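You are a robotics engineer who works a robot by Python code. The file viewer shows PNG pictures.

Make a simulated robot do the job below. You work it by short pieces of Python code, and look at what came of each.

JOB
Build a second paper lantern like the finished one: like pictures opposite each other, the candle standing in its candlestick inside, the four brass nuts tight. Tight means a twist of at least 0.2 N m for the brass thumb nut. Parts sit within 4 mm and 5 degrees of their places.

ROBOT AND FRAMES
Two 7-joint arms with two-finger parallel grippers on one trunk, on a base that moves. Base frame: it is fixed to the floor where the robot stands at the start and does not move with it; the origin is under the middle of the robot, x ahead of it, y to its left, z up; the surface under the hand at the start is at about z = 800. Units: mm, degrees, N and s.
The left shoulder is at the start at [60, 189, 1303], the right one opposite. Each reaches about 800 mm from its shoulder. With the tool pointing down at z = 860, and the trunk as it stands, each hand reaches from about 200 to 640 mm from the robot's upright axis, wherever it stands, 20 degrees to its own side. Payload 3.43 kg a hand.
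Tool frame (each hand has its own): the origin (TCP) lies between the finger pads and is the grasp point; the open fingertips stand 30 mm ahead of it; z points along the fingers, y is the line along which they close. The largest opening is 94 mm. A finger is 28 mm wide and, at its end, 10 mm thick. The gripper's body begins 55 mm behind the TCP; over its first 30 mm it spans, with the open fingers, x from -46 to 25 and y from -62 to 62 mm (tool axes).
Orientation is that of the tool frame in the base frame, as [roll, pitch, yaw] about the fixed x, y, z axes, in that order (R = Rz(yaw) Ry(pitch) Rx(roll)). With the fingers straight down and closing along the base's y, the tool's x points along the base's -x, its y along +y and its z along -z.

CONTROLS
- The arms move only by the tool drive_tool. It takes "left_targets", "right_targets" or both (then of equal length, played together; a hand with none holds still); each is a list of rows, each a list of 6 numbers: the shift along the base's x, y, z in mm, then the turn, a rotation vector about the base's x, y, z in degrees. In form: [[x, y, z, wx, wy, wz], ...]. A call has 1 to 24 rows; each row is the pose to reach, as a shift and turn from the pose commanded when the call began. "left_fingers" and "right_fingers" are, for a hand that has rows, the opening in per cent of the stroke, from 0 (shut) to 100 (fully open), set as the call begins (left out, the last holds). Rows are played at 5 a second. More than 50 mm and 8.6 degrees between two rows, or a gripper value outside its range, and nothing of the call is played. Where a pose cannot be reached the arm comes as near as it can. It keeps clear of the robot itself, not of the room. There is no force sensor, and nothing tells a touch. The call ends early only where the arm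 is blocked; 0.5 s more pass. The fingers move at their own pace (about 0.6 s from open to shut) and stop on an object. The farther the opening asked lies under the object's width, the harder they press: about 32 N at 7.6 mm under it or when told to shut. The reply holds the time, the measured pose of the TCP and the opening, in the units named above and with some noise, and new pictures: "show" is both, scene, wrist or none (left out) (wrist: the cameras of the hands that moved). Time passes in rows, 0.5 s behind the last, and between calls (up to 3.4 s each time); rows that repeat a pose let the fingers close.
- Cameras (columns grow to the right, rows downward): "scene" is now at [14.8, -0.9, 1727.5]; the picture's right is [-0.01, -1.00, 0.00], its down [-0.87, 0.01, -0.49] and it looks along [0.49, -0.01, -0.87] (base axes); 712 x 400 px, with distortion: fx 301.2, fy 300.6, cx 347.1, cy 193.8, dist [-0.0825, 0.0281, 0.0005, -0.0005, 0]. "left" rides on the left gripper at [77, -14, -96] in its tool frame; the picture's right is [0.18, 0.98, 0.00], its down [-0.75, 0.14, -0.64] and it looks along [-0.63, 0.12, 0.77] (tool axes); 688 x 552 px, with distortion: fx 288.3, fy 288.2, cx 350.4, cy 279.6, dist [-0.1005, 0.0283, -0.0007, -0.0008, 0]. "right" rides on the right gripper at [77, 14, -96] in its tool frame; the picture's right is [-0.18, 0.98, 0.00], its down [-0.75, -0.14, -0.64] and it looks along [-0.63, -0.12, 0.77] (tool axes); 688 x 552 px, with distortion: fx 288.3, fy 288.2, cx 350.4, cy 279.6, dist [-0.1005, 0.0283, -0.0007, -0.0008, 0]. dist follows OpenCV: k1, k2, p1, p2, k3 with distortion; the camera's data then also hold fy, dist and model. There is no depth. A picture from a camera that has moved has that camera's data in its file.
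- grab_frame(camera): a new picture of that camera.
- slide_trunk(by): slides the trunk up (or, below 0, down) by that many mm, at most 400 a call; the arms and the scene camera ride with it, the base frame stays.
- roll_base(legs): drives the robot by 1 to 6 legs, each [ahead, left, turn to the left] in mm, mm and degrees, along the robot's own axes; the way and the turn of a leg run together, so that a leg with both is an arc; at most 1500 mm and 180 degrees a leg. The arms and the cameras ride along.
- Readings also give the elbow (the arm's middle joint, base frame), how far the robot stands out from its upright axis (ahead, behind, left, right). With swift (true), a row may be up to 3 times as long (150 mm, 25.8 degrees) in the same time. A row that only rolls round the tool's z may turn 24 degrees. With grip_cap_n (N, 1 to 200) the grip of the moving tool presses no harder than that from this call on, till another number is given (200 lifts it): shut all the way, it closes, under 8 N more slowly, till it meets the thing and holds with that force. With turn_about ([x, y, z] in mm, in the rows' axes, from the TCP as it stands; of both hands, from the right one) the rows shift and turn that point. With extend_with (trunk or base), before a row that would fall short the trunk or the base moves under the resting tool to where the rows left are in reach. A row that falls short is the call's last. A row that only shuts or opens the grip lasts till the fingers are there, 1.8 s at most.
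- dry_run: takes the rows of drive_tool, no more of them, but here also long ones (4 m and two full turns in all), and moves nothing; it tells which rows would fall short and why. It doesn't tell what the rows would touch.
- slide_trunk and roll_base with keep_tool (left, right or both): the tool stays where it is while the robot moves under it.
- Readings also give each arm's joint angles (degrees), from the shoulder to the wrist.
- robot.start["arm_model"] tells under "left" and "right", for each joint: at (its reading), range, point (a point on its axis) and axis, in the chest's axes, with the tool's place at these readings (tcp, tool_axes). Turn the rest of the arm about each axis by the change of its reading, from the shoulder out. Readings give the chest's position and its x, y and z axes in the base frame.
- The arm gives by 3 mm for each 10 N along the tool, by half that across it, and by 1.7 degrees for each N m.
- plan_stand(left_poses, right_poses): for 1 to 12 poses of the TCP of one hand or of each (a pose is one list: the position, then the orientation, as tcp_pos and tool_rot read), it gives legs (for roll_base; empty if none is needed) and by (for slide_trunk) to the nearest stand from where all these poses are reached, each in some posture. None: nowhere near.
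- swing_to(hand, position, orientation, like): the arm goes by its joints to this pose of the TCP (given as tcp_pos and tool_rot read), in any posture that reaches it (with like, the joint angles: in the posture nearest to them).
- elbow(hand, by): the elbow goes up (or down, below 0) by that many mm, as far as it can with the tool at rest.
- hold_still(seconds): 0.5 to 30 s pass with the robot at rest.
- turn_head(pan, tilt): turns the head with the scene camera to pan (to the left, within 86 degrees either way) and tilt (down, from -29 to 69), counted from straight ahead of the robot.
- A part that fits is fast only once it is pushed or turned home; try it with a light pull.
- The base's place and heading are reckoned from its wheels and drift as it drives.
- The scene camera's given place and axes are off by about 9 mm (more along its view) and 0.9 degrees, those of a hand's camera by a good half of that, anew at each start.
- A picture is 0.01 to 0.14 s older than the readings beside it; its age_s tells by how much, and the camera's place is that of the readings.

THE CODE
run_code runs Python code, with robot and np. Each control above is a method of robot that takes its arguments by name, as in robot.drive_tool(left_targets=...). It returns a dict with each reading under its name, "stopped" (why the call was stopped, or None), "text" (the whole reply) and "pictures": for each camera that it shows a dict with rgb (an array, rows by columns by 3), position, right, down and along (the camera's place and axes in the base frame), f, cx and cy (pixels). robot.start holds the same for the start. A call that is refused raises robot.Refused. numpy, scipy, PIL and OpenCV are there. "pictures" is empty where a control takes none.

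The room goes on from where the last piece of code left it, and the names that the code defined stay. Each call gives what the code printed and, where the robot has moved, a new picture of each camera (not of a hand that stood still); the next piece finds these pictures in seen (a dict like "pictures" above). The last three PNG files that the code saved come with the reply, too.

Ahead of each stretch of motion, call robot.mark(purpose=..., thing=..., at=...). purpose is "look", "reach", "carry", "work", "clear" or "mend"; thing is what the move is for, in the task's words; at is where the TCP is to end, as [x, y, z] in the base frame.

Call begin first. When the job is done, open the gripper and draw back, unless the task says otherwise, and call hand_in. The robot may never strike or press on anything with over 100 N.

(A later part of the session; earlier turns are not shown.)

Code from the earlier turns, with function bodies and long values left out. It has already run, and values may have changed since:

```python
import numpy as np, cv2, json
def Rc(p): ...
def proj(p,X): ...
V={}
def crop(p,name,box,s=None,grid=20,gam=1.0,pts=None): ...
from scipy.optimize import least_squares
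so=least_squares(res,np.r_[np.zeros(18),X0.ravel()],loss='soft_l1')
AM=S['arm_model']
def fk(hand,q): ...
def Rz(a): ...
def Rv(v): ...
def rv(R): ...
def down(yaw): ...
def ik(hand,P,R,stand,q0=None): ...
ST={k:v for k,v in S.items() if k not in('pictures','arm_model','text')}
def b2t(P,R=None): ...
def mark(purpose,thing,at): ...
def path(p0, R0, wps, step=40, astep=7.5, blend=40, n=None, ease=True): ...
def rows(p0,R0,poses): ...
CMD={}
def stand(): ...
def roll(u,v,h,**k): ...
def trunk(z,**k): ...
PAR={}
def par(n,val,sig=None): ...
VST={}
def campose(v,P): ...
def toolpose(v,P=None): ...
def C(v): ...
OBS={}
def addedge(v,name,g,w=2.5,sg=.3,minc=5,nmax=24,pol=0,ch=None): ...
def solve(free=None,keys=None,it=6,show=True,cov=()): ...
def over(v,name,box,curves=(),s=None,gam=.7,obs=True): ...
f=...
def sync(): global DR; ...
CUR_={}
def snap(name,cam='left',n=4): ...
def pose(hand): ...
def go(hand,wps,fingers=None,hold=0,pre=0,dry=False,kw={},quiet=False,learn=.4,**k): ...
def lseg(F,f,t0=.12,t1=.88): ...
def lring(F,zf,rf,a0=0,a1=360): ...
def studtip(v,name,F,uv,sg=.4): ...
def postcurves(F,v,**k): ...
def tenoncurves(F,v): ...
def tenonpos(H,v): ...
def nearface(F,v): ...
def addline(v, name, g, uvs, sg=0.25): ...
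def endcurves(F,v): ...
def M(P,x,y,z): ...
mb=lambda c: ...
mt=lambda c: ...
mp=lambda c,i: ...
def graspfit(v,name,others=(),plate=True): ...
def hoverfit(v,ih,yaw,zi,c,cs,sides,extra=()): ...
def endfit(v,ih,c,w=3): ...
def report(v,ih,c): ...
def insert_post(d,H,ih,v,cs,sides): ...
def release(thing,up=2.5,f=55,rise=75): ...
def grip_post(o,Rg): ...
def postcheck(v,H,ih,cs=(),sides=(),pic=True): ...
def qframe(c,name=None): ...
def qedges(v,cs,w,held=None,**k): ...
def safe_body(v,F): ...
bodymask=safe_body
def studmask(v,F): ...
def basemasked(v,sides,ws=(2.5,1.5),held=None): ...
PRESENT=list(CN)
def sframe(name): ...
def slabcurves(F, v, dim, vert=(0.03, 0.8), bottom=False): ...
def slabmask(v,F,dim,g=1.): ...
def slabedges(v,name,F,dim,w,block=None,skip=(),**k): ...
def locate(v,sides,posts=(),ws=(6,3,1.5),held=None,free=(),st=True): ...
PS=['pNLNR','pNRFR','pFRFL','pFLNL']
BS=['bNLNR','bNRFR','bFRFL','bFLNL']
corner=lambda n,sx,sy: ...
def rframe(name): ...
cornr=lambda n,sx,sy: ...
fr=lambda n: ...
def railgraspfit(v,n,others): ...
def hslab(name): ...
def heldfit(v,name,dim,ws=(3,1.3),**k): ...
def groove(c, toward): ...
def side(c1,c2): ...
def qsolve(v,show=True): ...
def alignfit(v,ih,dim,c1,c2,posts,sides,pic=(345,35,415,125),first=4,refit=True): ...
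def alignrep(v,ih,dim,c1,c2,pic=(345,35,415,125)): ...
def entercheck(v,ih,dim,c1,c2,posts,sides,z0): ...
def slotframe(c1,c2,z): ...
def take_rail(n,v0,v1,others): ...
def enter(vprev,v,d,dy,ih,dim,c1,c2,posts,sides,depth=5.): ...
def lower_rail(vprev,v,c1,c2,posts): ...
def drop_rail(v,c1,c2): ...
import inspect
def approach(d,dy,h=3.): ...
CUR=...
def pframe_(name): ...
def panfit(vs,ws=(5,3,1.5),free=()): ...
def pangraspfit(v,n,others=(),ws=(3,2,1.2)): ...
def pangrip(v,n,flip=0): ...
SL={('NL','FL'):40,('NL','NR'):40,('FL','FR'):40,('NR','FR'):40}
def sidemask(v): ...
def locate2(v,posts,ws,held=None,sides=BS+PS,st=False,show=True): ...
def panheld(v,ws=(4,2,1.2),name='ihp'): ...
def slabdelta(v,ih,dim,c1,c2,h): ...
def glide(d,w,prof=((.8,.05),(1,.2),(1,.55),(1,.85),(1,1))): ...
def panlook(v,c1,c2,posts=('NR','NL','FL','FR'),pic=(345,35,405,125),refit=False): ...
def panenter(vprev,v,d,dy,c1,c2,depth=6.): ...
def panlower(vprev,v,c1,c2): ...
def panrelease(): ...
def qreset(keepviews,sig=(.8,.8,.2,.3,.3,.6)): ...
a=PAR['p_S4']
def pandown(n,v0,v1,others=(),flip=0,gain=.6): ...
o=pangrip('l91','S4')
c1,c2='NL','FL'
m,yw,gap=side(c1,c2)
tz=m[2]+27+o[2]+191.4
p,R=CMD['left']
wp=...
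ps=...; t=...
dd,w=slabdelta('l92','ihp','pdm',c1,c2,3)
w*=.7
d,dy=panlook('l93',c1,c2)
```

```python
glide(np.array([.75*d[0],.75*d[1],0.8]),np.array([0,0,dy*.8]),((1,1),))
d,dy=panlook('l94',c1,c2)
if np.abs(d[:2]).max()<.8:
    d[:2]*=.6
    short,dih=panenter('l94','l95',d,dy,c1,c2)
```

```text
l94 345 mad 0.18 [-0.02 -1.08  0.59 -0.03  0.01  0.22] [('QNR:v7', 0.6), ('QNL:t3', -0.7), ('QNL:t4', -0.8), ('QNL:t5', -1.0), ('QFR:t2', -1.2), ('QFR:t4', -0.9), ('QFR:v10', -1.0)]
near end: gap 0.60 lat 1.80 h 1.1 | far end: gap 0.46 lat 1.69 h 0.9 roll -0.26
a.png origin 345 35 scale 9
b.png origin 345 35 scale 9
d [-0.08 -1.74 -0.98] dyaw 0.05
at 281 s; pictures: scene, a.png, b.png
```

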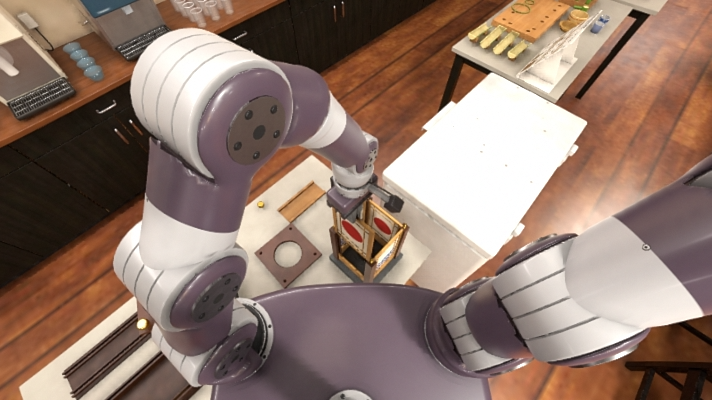

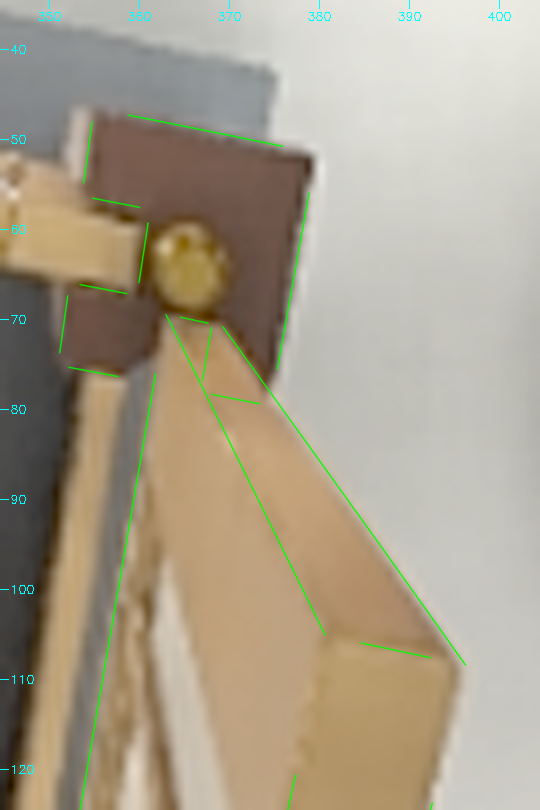

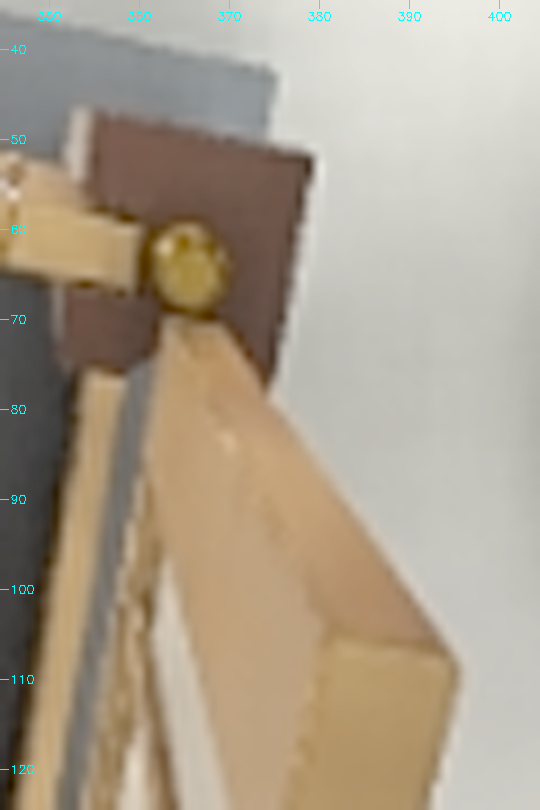

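```python
glide(np.array([0,-1.3,0.]),np.array([0,0,0.]),((1,1),))
d,dy=panlook('l96',c1,c2)
if np.abs(d[:2]).max()<.8:
    d[:2]*=.5
    short,dih=panenter('l96','l97',d,dy,c1,c2)
```

```text
l96 341 mad 0.17 [-0.28 -0.35  0.46 -0.05  0.03  0.13] [('QNR:v7', 0.0), ('QNL:t3', -0.9), ('QNL:t4', -0.8), ('QNL:v2', -0.0), ('QFR:v2', -0.7)]
near end: gap 0.60 lat 0.63 h 1.4 | far end: gap 0.47 lat 0.18 h 1.2 roll -0.33
a.png origin 345 35 scale 9
b.png origin 345 35 scale 9
d [-0.07 -0.41 -1.3 ] dyaw 0.2
l97 344 mad 0.19 [-0.8  -0.7   0.11  0.01 -0.02  0.13] [('QNL:t4', -1.0), ('QNL:v2', 0.8), ('QFR:t2', -1.0), ('QFR:t4', -0.8), ('QFR:v2', -0.7)]
near end: gap 0.98 lat 0.59 h -6.1 | far end: gap 0.08 lat 0.27 h -6.3 roll -0.22
a.png origin 345 35 scale 9
b.png origin 345 35 scale 9
d [-0.44 -0.43  6.19] dyaw 0.14
ihtmp [-0.77  0.18 14.8  -1.34 -0.91 -0.17] [('ihtmp:t0', 5, -0.07), ('ihtmp:t1', 3, -0.15), ('ihtmp:v1', 17, 0.05), ('ihtmp:b2', 16, 0.05)]
short -0.19 in-hand change [-0.14  0.13 -0.13 -1.2  -1.02 -0.02]
at 283 s; pictures: scene, left, a.png, b.png
```

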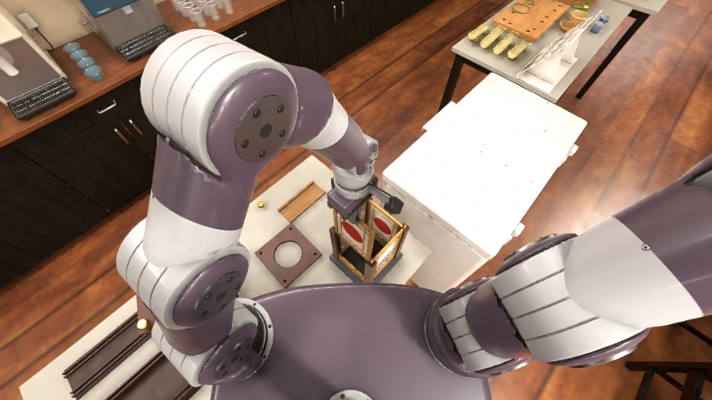

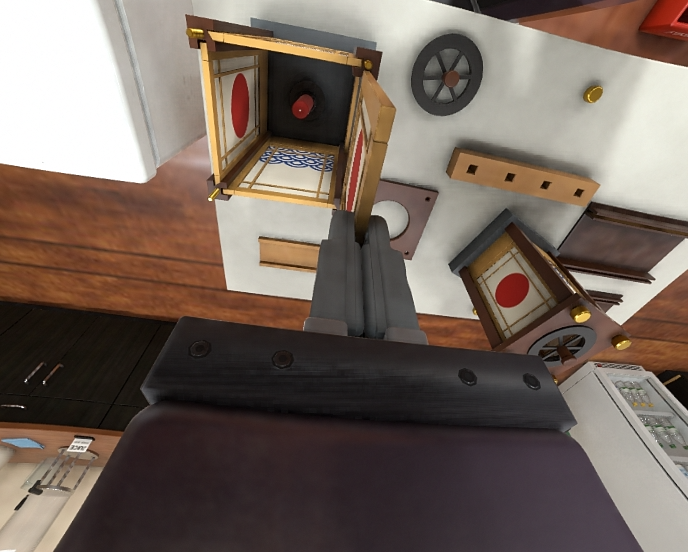

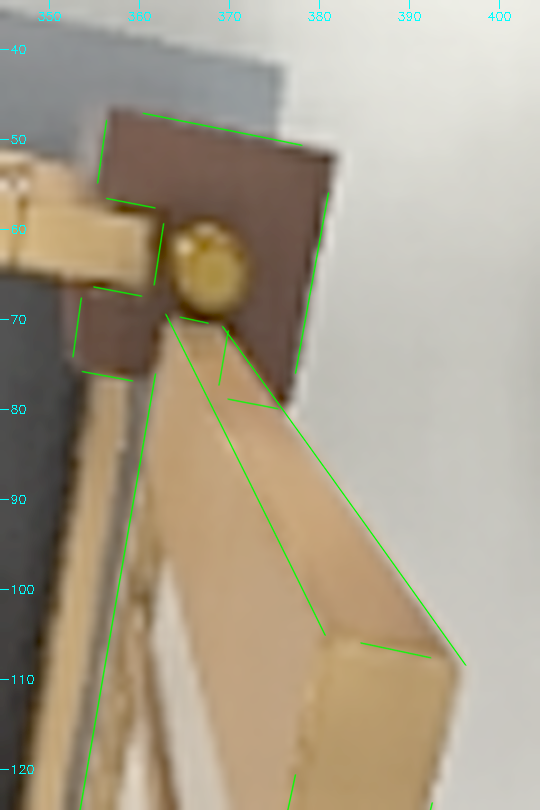

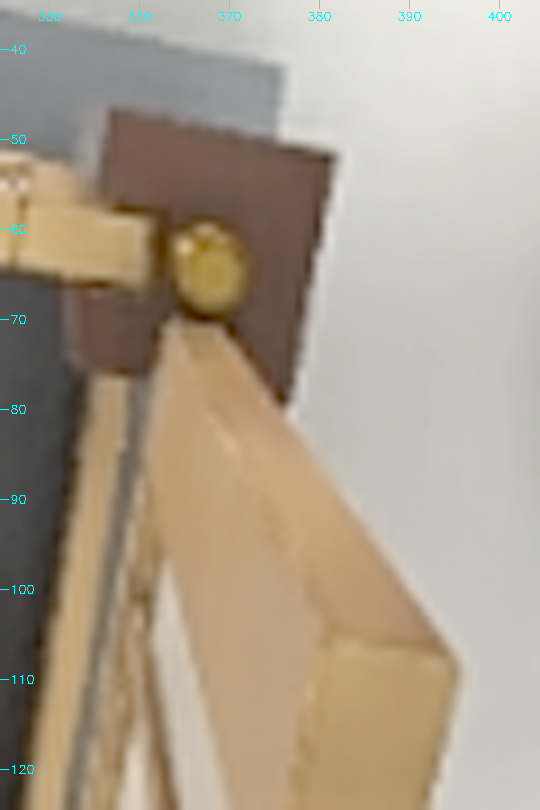

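```python
panlower('l97','l98',c1,c2)
```

```text
None
l98 256 mad 0.18 [-0.22  0.62 -0.08 -0.01  0.    0.02] [('QNR:v7', -0.1), ('QNR:v10', -0.7), ('QNL:v2', -0.7), ('QNL:v5', 1.0), ('QFL:v6', 0.5), ('QFR:v1', 1.0), ('QFR:v11', 0.7), ('QFR:v10', 0.8)]
ihp [ 0.65 -0.   14.94  0.   -0.01 -0.  ] [('ihp:t0', 5, -0.0), ('ihp:t2', 4, -0.01)]
tool z 1082.3548605692558 target 1081.5963389299093 panel top [ 368.25 -448.9  1067.41] tilt [-0.31  0.3 ]
a.png origin 300 0 scale 4
at 286 s; pictures: scene, left, a.png
```

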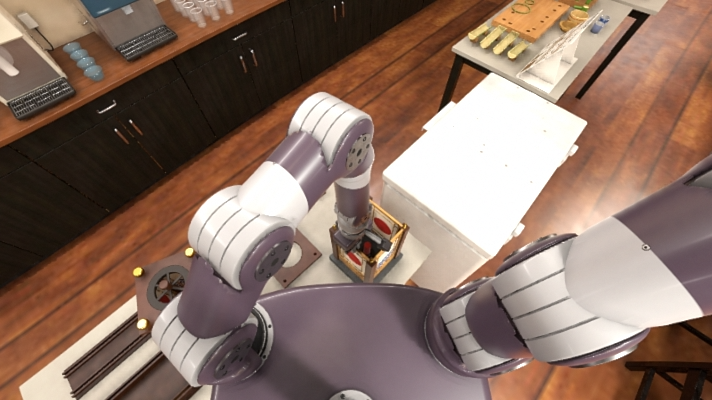

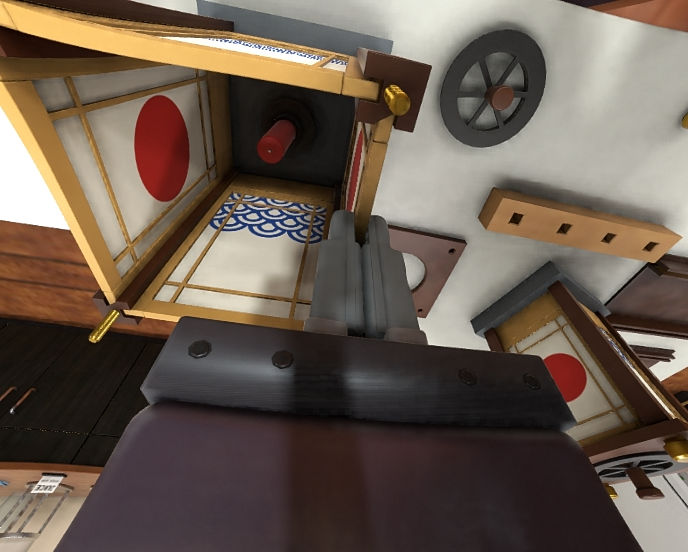

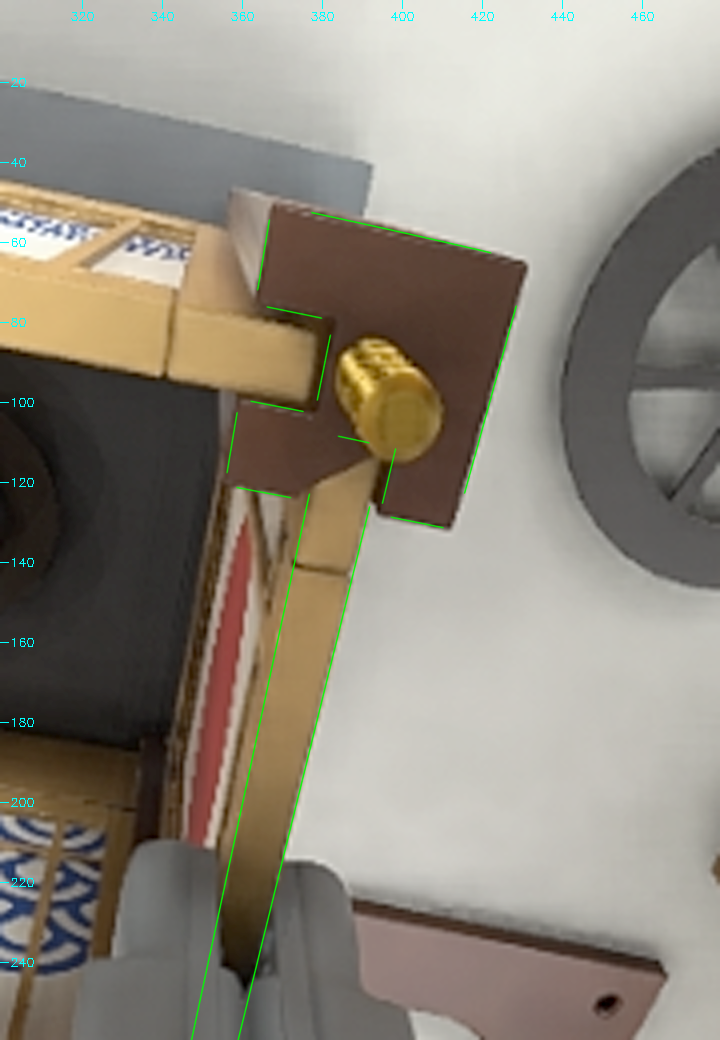

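```python
SL[('NL','FL')]=231.4
m=AM['left']; print(np.array(m['point']),np.array(m['axis']).round(2),m['at'],m['tcp'])
p_,r_,J=fk('left',np.array([0,90,0,0,0,0,0.]));print(p_,np.array(J).round(0))
# nut D views
for v,box in (('l76',(430,260,490,315)),('l77',(440,290,510,350)),('l92',(555,70,605,120))):
    crop(V[v],{'l76':'a.png','l77':'b.png','l92':'c.png'}[v],box,12,grid=10)
```

```text
[[ 58.5 188.8 -99.5]
 [ 58.3 188.8   0.5]
 [116.7 185.3 148.1]
 [249.2 177.3 241.8]
 [323.6 172.8 185.8]
 [419.  167.1  28.6]
 [419.1 167.1 -41.4]] [[-0.    0.    1.  ]
 [ 0.06  1.    0.  ]
 [ 0.06  1.    0.  ]
 [ 0.06  1.    0.  ]
 [-0.52  0.03  0.85]
 [ 0.06  1.    0.  ]
 [-0.   -0.    1.  ]] [-3.44, 21.67, 20.87, 106.25, -0.01, 31.2, 3.44] [419.3, 167.1, -176.4]
[851.35 188.77   1.46] [[  58.  189. -100.]
 [  58.  189.    1.]
 [ 217.  189.    1.]
 [ 376.  189.  -34.]
 [ 462.  189.    1.]
 [ 646.  189.    1.]
 [ 716.  189.    1.]]
a.png origin 430 260 scale 12
b.png origin 440 290 scale 12
c.png origin 555 70 scale 12
at 286 s; pictures: a.png, b.png, c.png
```

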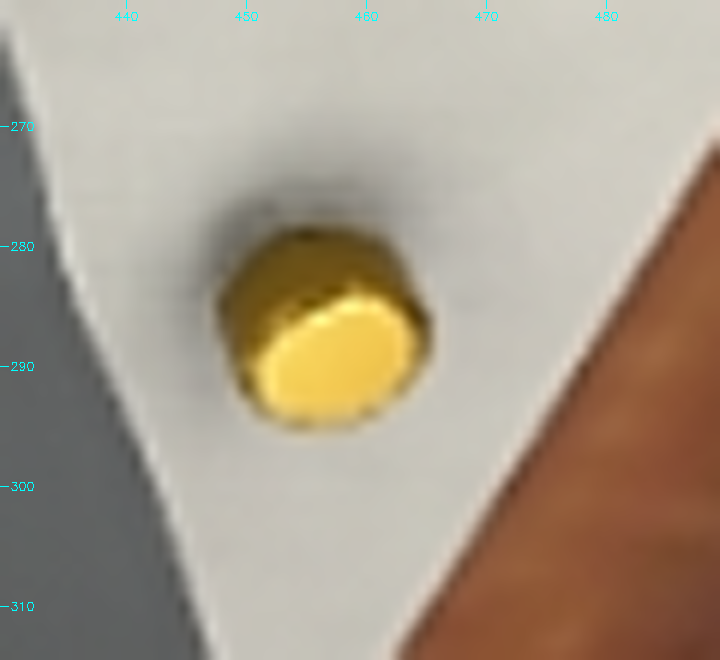

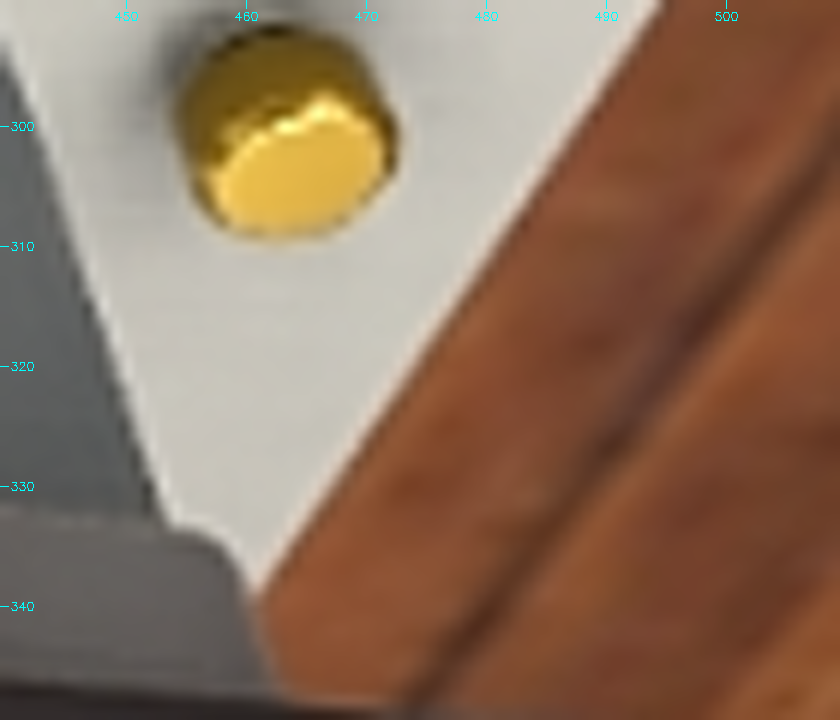

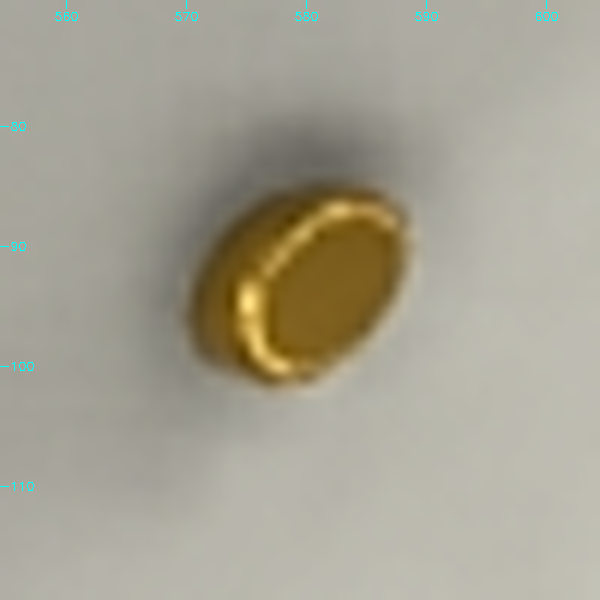

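```python
vs3=[v for v in V if VST.get(v)=='3' and v[0]=='l' and any(k[0]==v and k[1][0]=='b' for k in OBS)]
solve(free=lambda q:q=='st_3' or q in['v_'+v for v in vs3],keys=lambda k:k[0] in vs3,it=3,show=False,cov=['st_3']);sync()
NUT={'A':[275,-42],'B':[818,-398],'C':[500,-668],'D':[816,-8]}
ANG=np.arange(24)*15;NV=np.c_[np.cos(np.radians(ANG)),np.sin(np.radians(ANG))]
def nutsil(v,X,rad=16):
    q=C(v);c=(np.array(X)-q['position'])@Rc(q)
    if c[2]<.5*np.linalg.norm(c): return None
    uv=proj(q,np.array([X]))[0];R_=int(q['f']*rad/c[2]*1.5)+4 if 'f' in q else 20
    x0,y0=int(uv[0])-R_,int(uv[1])-R_;H,W=V[v]['rgb'].shape[:2]
    if x0<0 or y0<0 or x0+2*R_>=W or y0+2*R_>=H: return None
    im=V[v]['rgb'][y0:y0+2*R_+1,x0:x0+2*R_+1].astype(np.float32);s=8
    im=cv2.resize(im,None,fx=s,fy=s,interpolation=cv2.INTER_LINEAR);b=im[...,2];ch=(im[...,0]-b)/(im[...,0]+b+10)
    m=(ch>.2).astype(np.uint8);n,lab=cv2.connectedComponents(m);ids=[i for i in np.unique(lab[R_*s-3*s:R_*s+3*s,R_*s-3*s:R_*s+3*s]) if i]
    if not ids: return None
    m=np.isin(lab,ids);ys,xs=np.nonzero(m)
    if xs.min()==0 or ys.min()==0 or xs.max()==m.shape[1]-1 or ys.max()==m.shape[0]-1: return None
    P_=np.c_[(xs+.5)/s-.5+x0,(ys+.5)/s-.5+y0];return (P_@NV.T).max(0)
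def nutpts(x,y,z0,r,h,c):
    t=np.radians(np.arange(48)*7.5);e=np.c_[np.cos(t),np.sin(t),0*t]
    return np.r_[e*(r-c),e*r+[0,0,c],e*r+[0,0,h-c],e*(r-c)+[0,0,h]]+[x,y,z0]
NO=[]
for n,xy in NUT.items():
    for v in V:
        if v[0]!='l' or v=='l4b' or int(v[1:])<53: continue
        s_=nutsil(v,[*xy,809])
        if s_ is None: continue
        pr=(proj(C(v),nutpts(*xy,801.8,13,15,1))@NV.T).max(0);e=s_-pr;wd=e[:12]+e[12:]
        if np.abs(wd).max()<2.5: NO.append((n,v,s_))
print([(n,v) for n,v,_ in NO])
CC={v:C(v) for _,v,_ in NO}
def f(x):
    return np.concatenate([s_-(proj(CC[v],nutpts(*x[2*'ABCD'.index(n):][:2],801.8,*x[8:11]))@NV.T).max(0)-x[11] for n,v,s_ in NO])
so=least_squares(f,np.r_[np.ravel(list(NUT.values())),13,15,1,0.].astype(float),loss='soft_l1',f_scale=.3);print(so.x,np.median(np.abs(so.fun)))
for i,n in enumerate('ABCD'): NUT[n]=so.x[2*i:2*i+2].copy()
```

```text
st_3 [2.47 3.35 0.56] +- [0.12 0.12 0.01]
Traceback (most recent call last):
  File "code144", line 25, in <module>
    s_=nutsil(v,[*xy,809])
  File "code144", line 9, in nutsil
    x0,y0=int(uv[0])-R_,int(uv[1])-R_;H,W=V[v]['rgb'].shape[:2]
              ~~^^^
IndexError: invalid index to scalar variable.
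at 286 s; pictures: none, as the robot has not moved
```

```python
def nutsil(v,X,rad=16):
    q=C(v);c=(np.array(X)-q['position'])@Rc(q)
    if c[2]<.5*np.linalg.norm(c): return None
    uv=np.ravel(proj(q,np.array([X])));R_=int(288*rad/c[2]*1.5)+4
    x0,y0=int(uv[0])-R_,int(uv[1])-R_;H,W=V[v]['rgb'].shape[:2]
    if x0<0 or y0<0 or x0+2*R_>=W or y0+2*R_>=H: return None
    im=V[v]['rgb'][y0:y0+2*R_+1,x0:x0+2*R_+1].astype(np.float32);s=8
    im=cv2.resize(im,None,fx=s,fy=s,interpolation=cv2.INTER_LINEAR);b=im[...,2];ch=(im[...,0]-b)/(im[...,0]+b+10)
    m=(ch>.2).astype(np.uint8);n,lab=cv2.connectedComponents(m);ids=[i for i in np.unique(lab[R_*s-3*s:R_*s+3*s,R_*s-3*s:R_*s+3*s]) if i]
    if not ids: return None
    m=np.isin(lab,ids);ys,xs=np.nonzero(m)
    if xs.min()==0 or ys.min()==0 or xs.max()==m.shape[1]-1 or ys.max()==m.shape[0]-1: return None
    P_=np.c_[(xs+.5)/s-.5+x0,(ys+.5)/s-.5+y0];return (P_@NV.T).max(0)
NO=[]
for n,xy in NUT.items():
    for v in V:
        if v[0]!='l' or v=='l4b' or int(v[1:])<53: continue
        s_=nutsil(v,[*xy,809])
        if s_ is None: continue
        pr=(proj(C(v),nutpts(*xy,801.8,13,15,1))@NV.T).max(0);e=s_-pr;wd=e[:12]+e[12:]
        if np.abs(wd).max()<2.5: NO.append((n,v,s_))
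print([(n,v) for n,v,_ in NO])
CC={v:C(v) for _,v,_ in NO}
def f(x):
    return np.concatenate([s_-(proj(CC[v],nutpts(*x[2*'ABCD'.index(n):][:2],801.8,*x[8:11]))@NV.T).max(0)-x[11] for n,v,s_ in NO])
so=least_squares(f,np.r_[np.ravel(list(NUT.values())),13,15,1,0.].astype(float),loss='soft_l1',f_scale=.3);print(so.x,np.median(np.abs(so.fun)))
for i,n in enumerate('ABCD'): NUT[n]=so.x[2*i:2*i+2].copy()
```

```text
[('A', 'l70'), ('A', 'l71'), ('A', 'l72'), ('A', 'l73'), ('A', 'l74'), ('A', 'l76'), ('A', 'l77'), ('A', 'l90'), ('A', 'l91'), ('A', 'l92'), ('A', 'l93'), ('A', 'l94'), ('A', 'l96'), ('A', 'l97'), ('B', 'l55'), ('B', 'l78'), ('B', 'l79'), ('B', 'l80'), ('B', 'l81'), ('B', 'l85'), ('B', 'l86'), ('B', 'l87'), ('B', 'l88'), ('C', 'l62'), ('C', 'l63'), ('C', 'l64'), ('C', 'l65'), ('C', 'l66'), ('C', 'l67'), ('C', 'l70'), ('C', 'l71'), ('C', 'l72'), ('C', 'l73'), ('C', 'l74'), ('C', 'l75'), ('D', 'l62'), ('D', 'l63'), ('D', 'l64'), ('D', 'l65'), ('D', 'l70'), ('D', 'l71'), ('D', 'l72'), ('D', 'l73'), ('D', 'l74'), ('D', 'l76'), ('D', 'l77')]
[ 274.18  -40.29  817.7  -394.78  503.21 -667.63  816.64   -8.37   12.41   17.85    3.09   -0.03] 0.20222666577116524
at 286 s; pictures: none, as the robot has not moved
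```

```python
def armpts(r_=None,hand='left'):
    r_=r_ or ST;q=np.array(r_[hand+'_joint angles']);p_,R_,J=fk(hand,q);A=np.array(r_['chest axes']).T;c=np.array(r_['chest position'])
    return np.array([b2t(c+A@x) for x in list(J)+[p_]])
snap('s99','scene');J=armpts();print(J.round(0),pose('left')[0],b2t(np.array(ST['left_elbow'])))
q=C('s99');pts=[]
for a,b in((4,5),(5,6),(6,7)):
    for t in np.linspace(0,1,5):
        X=J[a]*(1-t)+J[b]*t;d=np.cross(J[b]-J[a],X-q['position']);d/=np.linalg.norm(d)
        pts+=[np.ravel(proj(q,X+d*r)) for r in(-40,0,40)]
crop(V['s99'],'a.png',(270,80,420,280),5,pts=pts)
# an earlier side view
print([ (v,) for v in V if v[0]=='s'])
```

```text
[[ 332. -124. 1319.]
 [ 332. -124. 1419.]
 [ 344. -238. 1529.]
 [ 360. -397. 1556.]
 [ 364. -436. 1471.]
 [ 366. -446. 1287.]
 [ 366. -446. 1217.]
 [ 367. -447. 1082.]] [ 368.62 -449.19 1082.5 ] [ 362.6  -399.06 1556.  ]
a.png origin 270 80 scale 5
[('s0',), ('s1',), ('s2',), ('s4',), ('s33',), ('s34',), ('s44',), ('s53',), ('s99',)]
at 286 s; pictures: a.png
```

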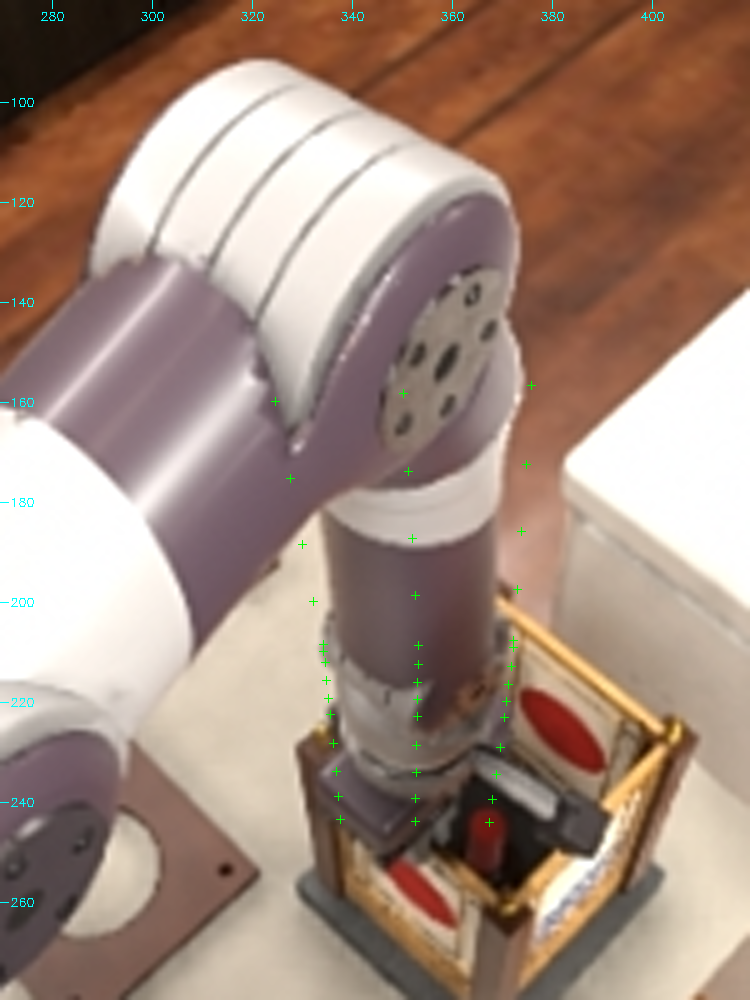

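```python
u,v_,h=stand();print(u,v_,h)
S3=(179,-246,h,1320)
for n,P_,y_ in [('plate',(585.5,-272,833),-2),('plate hi',(540,-290,1130),-2),('plate on',(370,-453.6,1099),0),('B',(818,-395,834),0),('C',(503,-668,834),-90),('D',(816,-8,834),180),('D',(816,-8,834),67),('Dhi',(816,-8,1150),67),('NR',(300,-589,1110),0),('NRhi',(300,-589,1170),0),('FRhi',(440,-589,1170),0),('NL',(300,-449,1110),0),('lid',(305,-310,845),-45),('A',(274,-40,834),90)]:
    print(n,ik('left',P_,down(y_),S3))
crop(V['l82'],'a.png',(410,0,630,100),6,gam=.7);crop(V['l70'],'b.png',(520,285,688,385),7,gam=.6);crop(V['l85'],'c.png',(465,0,625,100),7,gam=.7)
```

```text
155.9428370630317 -212.08772829407607 -45.1398836459863
plate (np.float64(0.0), array([ 18.,  62.,  48.,  82.,   0., -11.,  25.]))
plate hi (np.float64(0.0), array([  9.,   3.,  32., 130.,  -0.,  15.,  34.]))
plate on (np.float64(0.0), array([-42.,  16.,  33., 114.,   0.,  17.,  87.]))
B (np.float64(0.0), array([ 18., 116., -11.,  22.,  -0.,  53.,  27.]))
C (np.float64(8.9), array([-29., 118., -12.,  20.,   0.,  54., -16.]))
D (np.float64(0.0), array([ 63.,  94.,   6.,  47.,  -0.,  33., 162.]))
D (np.float64(0.0), array([63., 94.,  6., 47., -0., 33., 49.]))
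Dhi (np.float64(0.0), array([63., 41., 15., 74., -0., 50., 49.]))
NR (np.float64(0.0), array([-52.,  36.,  22.,  85.,   0.,  38.,  97.]))
NRhi (np.float64(0.0), array([-52.,  30.,  18.,  86.,   0.,  46.,  97.]))
FRhi (np.float64(0.0), array([-34.,  31.,  18.,  85.,   0.,  47.,  79.]))
NL (np.float64(0.0), array([-55.,  14.,  32., 115.,   0.,  19., 100.]))
lid (np.float64(0.0), array([-62.,  56.,  62.,  90.,  -0., -27.,  63.]))
A (np.float64(75.0), array([129.,  43.,  95.,  67.,  20., -27., -12.]))
a.png origin 410 0 scale 6
b.png origin 520 285 scale 7
c.png origin 465 0 scale 7
at 286 s; pictures: a.png, b.png, c.png
```

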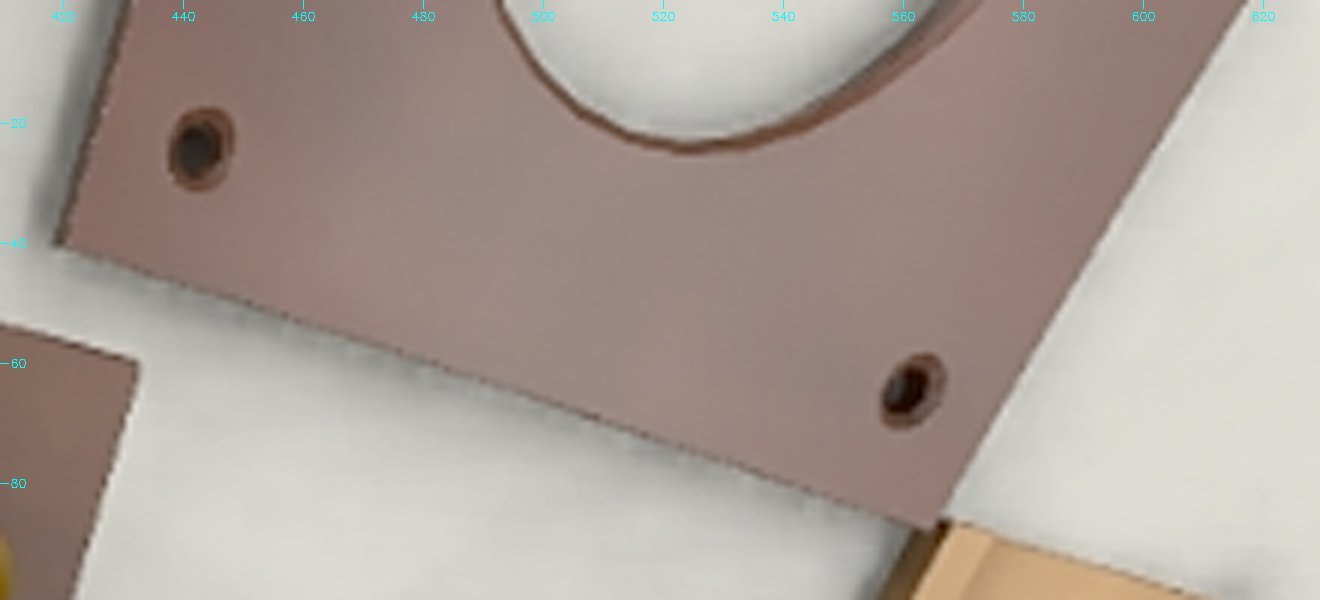

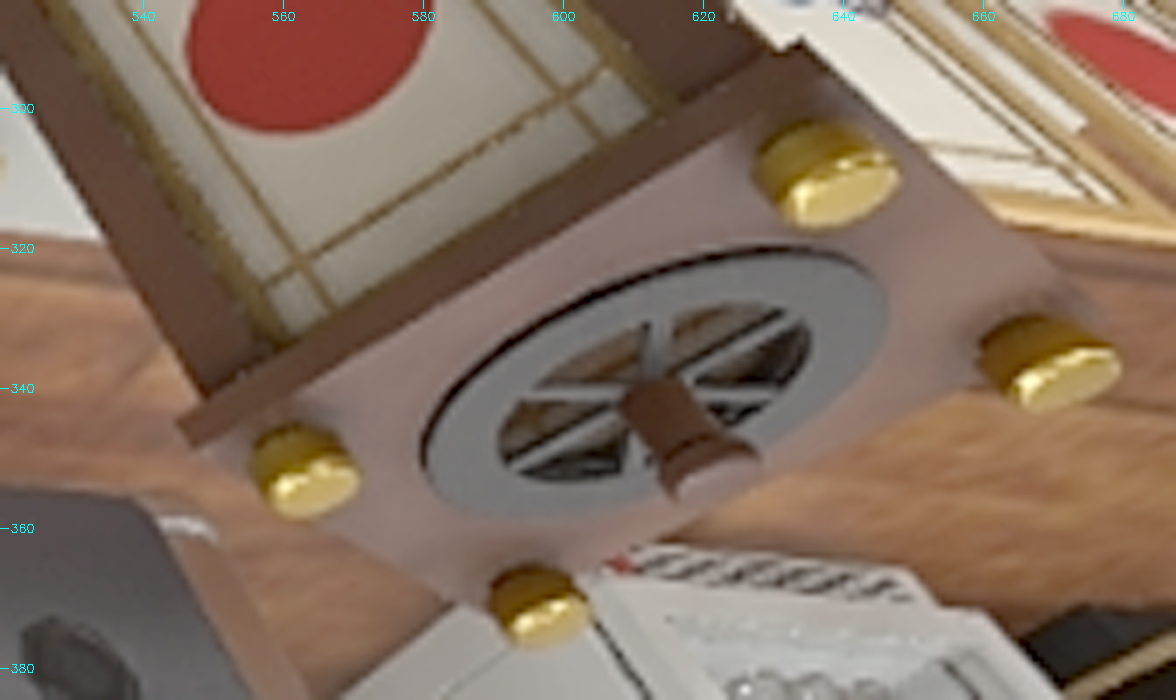

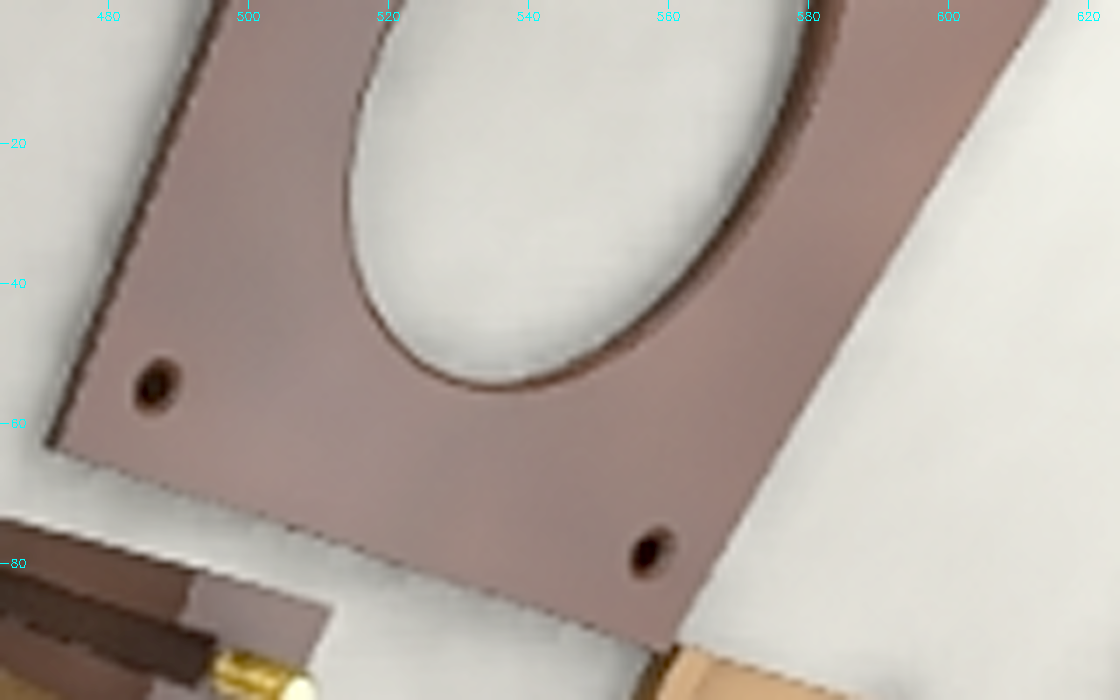

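```python
panrelease()
snap('l99');qreset([])
p,R=CMD['left'];u,v_,h=stand();Q3=(179,-249);sh=np.array([Q3[0]-u,Q3[1]-v_,0])
pl_=PAR['plate'];G=np.r_[pl_[:2],0]+Rz(pl_[2])@[0,65.5,0];print(G)
mark('reach','top plate',[G[0],G[1],833.5])
go('left',[(np.r_[p[:2],1145],R),((480,-330,1140),down(-1)),(G-sh+[0,0,1020],down(pl_[2]))],fingers=30,step=48,blend=35)
roll(Q3[0],Q3[1],h)
par('st_4',PAR['st_'+CUR].copy(),[6,6,.8]);CUR='4';sync()
trunk(1320)
snap('l100')
over('l100','a.png',(0,0,688,400),[CUR_[k] for k in BS+PS],s=2,obs=False)
```

```text
[ 585.51 -272.04    0.  ]
left t=289.3 pos [ 563.69 -234.54 1020.85] yaw -1.80 zaxis [-0.18  0.18] w 27.9 q [19.4, 52.8, 32.0, 109.6, 0.6, -14.1, 23.3] chest z 1419.9
   off cmd [1.24 0.59 0.85] [0.18 0.18 0.06]
leg [42.4, -9.7, 0.0]
stand [ 179.8  -256.65  -45.14]
left t=290.9 pos [ 587.1  -274.27 1019.65] yaw -1.77 zaxis [-0.14  0.27] w 27.9 q [19.3, 52.8, 32.0, 109.6, 0.8, -14.1, 23.2] chest z 1419.6
left t=292.6 pos [ 585.2  -271.46  920.97] yaw -1.83 zaxis [-0.08  0.27] w 27.9 q [19.3, 52.5, 32.4, 109.4, 0.8, -14.1, 23.2] chest z 1319.3
a.png origin 0 0 scale 2
at 293 s; pictures: scene, right, left, a.png
```

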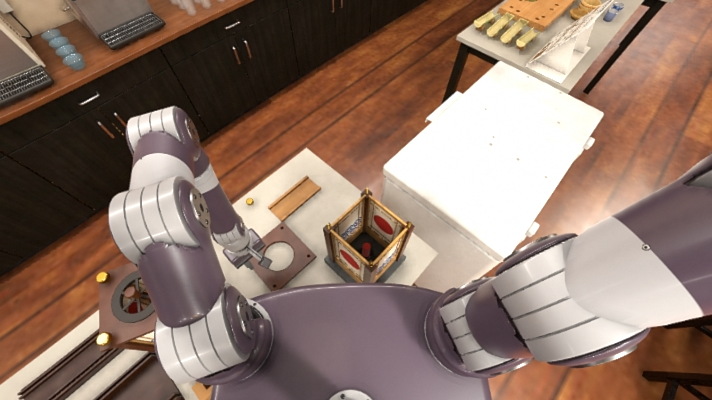

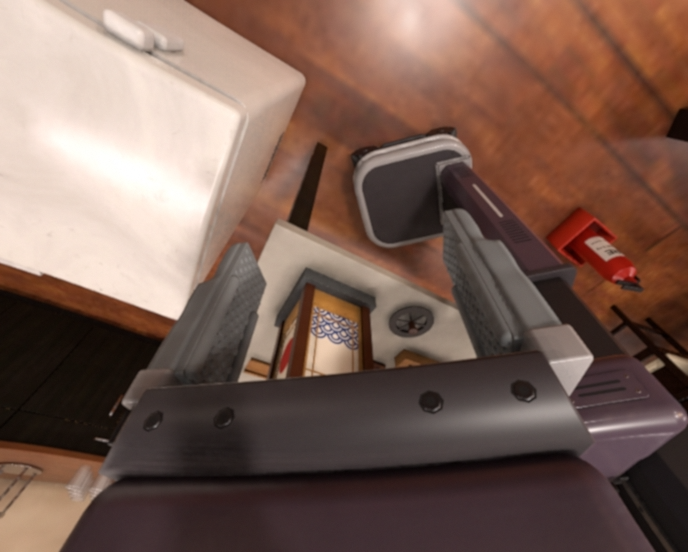

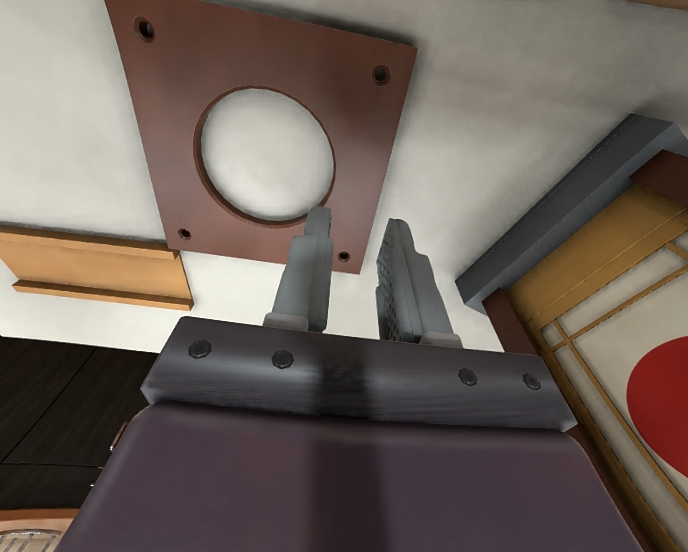

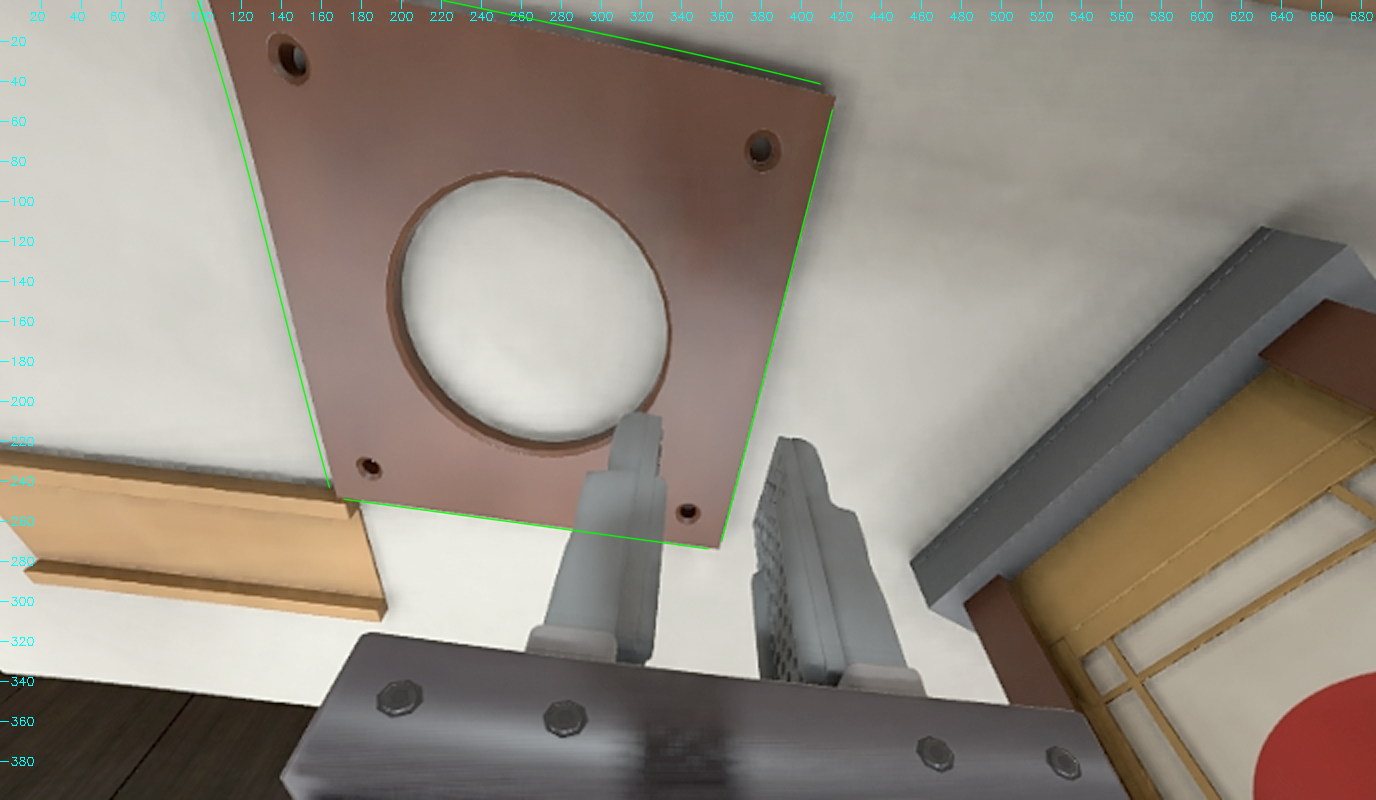

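```python
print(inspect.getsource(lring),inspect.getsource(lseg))
par('tpd',[87.5,70.2,45.,6.5,11.7],[1.5,.5,2,1,.5])   # half size, hole pitch, centre hole radius, chamfer radius, thickness
par('tp',[583.8,-337.2,813.3,0,0,-1.87],[3,3,1,.02,.02,1])
SGN={'NL':(-1,1),'NR':(-1,-1),'FR':(1,-1),'FL':(1,1)}
def pcirc(F,fun,a0=0,a1=360):
    def g(P,t,v):
        o,R=F(P,v);c,r=fun(P);a=np.radians(a0+(a1-a0)*np.asarray(t));return o+(np.array(c)+r*np.c_[np.cos(a),np.sin(a),0*a])@R.T
    return g
def platecurves(F,v,holes=True):
    o,R=F(PAR,v);c=R.T@(campose(v,PAR)[0]-o);out={};ks=list(SGN);D=PAR['tpd']
    for i,k in enumerate(ks):
        k2=ks[(i+1)%4];nrm=(np.array(SGN[k])+SGN[k2])/2;z=1 if c[:2]@nrm>D[0] else 0
        out['e'+k+k2]=lseg(F,lambda P,k=k,k2=k2,z=z:(np.r_[np.array(SGN[k])*P['tpd'][0],-z*P['tpd'][4]],np.r_[np.array(SGN[k2])*P['tpd'][0],-z*P['tpd'][4]]),.03,.97)
        if holes: out['h'+k]=pcirc(F,lambda P,k=k:(np.r_[np.array(SGN[k])*P['tpd'][1],0],P['tpd'][3]))
    az=np.degrees(np.arctan2(c[1],c[0]))
    out['cn']=pcirc(F,lambda P:([0,0,0],P['tpd'][2]),az-50,az+50)
    out['cf']=pcirc(F,lambda P:([0,0,-P['tpd'][4]],P['tpd'][2]),az+115,az+245)
    return out
def plateedges(v,name,F,w,block=None,holes=True,ch=(1,-.5,-.5),skip=()):
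    for key in[q for q in OBS if q[0]==v and q[1].startswith(name+':')]: del OBS[key]
    keep=V[v]['mask']
    if block is not None: V[v]['mask']=keep|block
    cs={k:g for k,g in platecurves(F,v,holes).items() if k not in skip}
    for k,g in cs.items():
        if k[0]=='h': addedge(v,name+':'+k,g,w=min(w,1.3),minc=3,nmax=16,ch=(.2,.4,.4))
        else: addedge(v,name+':'+k,g,w=w,minc=3,nmax=24,ch=ch)
    V[v]['mask']=keep;return list(cs.values())
def lanternmask(v,top=False):
    m=sidemask(v)
    for c in PRESENT: m|=bodymask(v,qframe(c))|studmask(v,qframe(c))
    return m
TP=sframe('tp');pv=['l100','l82','l85','l78','l58','l55']
for k in [q for q in OBS if q[1] in PS]: del OBS[k]
for w in(6,3,1.5,1.2):
    cs={v:plateedges(v,'tp',TP,w if v=='l100' else min(w,2.5),holes=(w<3 and v in('l100','l82','l58'))) for v in pv}
    solve(free=lambda q:q in('tp','tpd','st_4','v_l100'),keys=lambda k:k[1][:3]=='tp:',show=w==1.2,cov=['tp','tpd','st_4'] if w==1.2 else [])
over('l100','a.png',(90,0,430,290),cs['l100'],s=4);over('l82','b.png',(410,0,630,100),cs['l82'],s=6)
```

```text
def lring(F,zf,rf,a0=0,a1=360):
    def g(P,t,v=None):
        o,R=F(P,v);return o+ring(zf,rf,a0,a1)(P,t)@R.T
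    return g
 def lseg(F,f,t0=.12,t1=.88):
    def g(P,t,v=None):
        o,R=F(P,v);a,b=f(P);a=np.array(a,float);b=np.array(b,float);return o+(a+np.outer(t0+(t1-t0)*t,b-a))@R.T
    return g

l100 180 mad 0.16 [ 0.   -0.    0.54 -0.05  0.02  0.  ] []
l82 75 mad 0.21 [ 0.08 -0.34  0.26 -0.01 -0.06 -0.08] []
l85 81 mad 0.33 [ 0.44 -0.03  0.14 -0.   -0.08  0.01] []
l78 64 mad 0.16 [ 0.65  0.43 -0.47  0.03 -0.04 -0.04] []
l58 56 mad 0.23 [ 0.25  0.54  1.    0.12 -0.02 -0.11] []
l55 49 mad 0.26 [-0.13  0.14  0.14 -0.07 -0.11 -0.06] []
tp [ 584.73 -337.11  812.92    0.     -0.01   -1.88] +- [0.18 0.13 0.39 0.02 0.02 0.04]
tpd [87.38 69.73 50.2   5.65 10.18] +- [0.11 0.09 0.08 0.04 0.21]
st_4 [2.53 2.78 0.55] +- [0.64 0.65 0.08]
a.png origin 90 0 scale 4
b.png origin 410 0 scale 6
at 293 s; pictures: a.png, b.png
```

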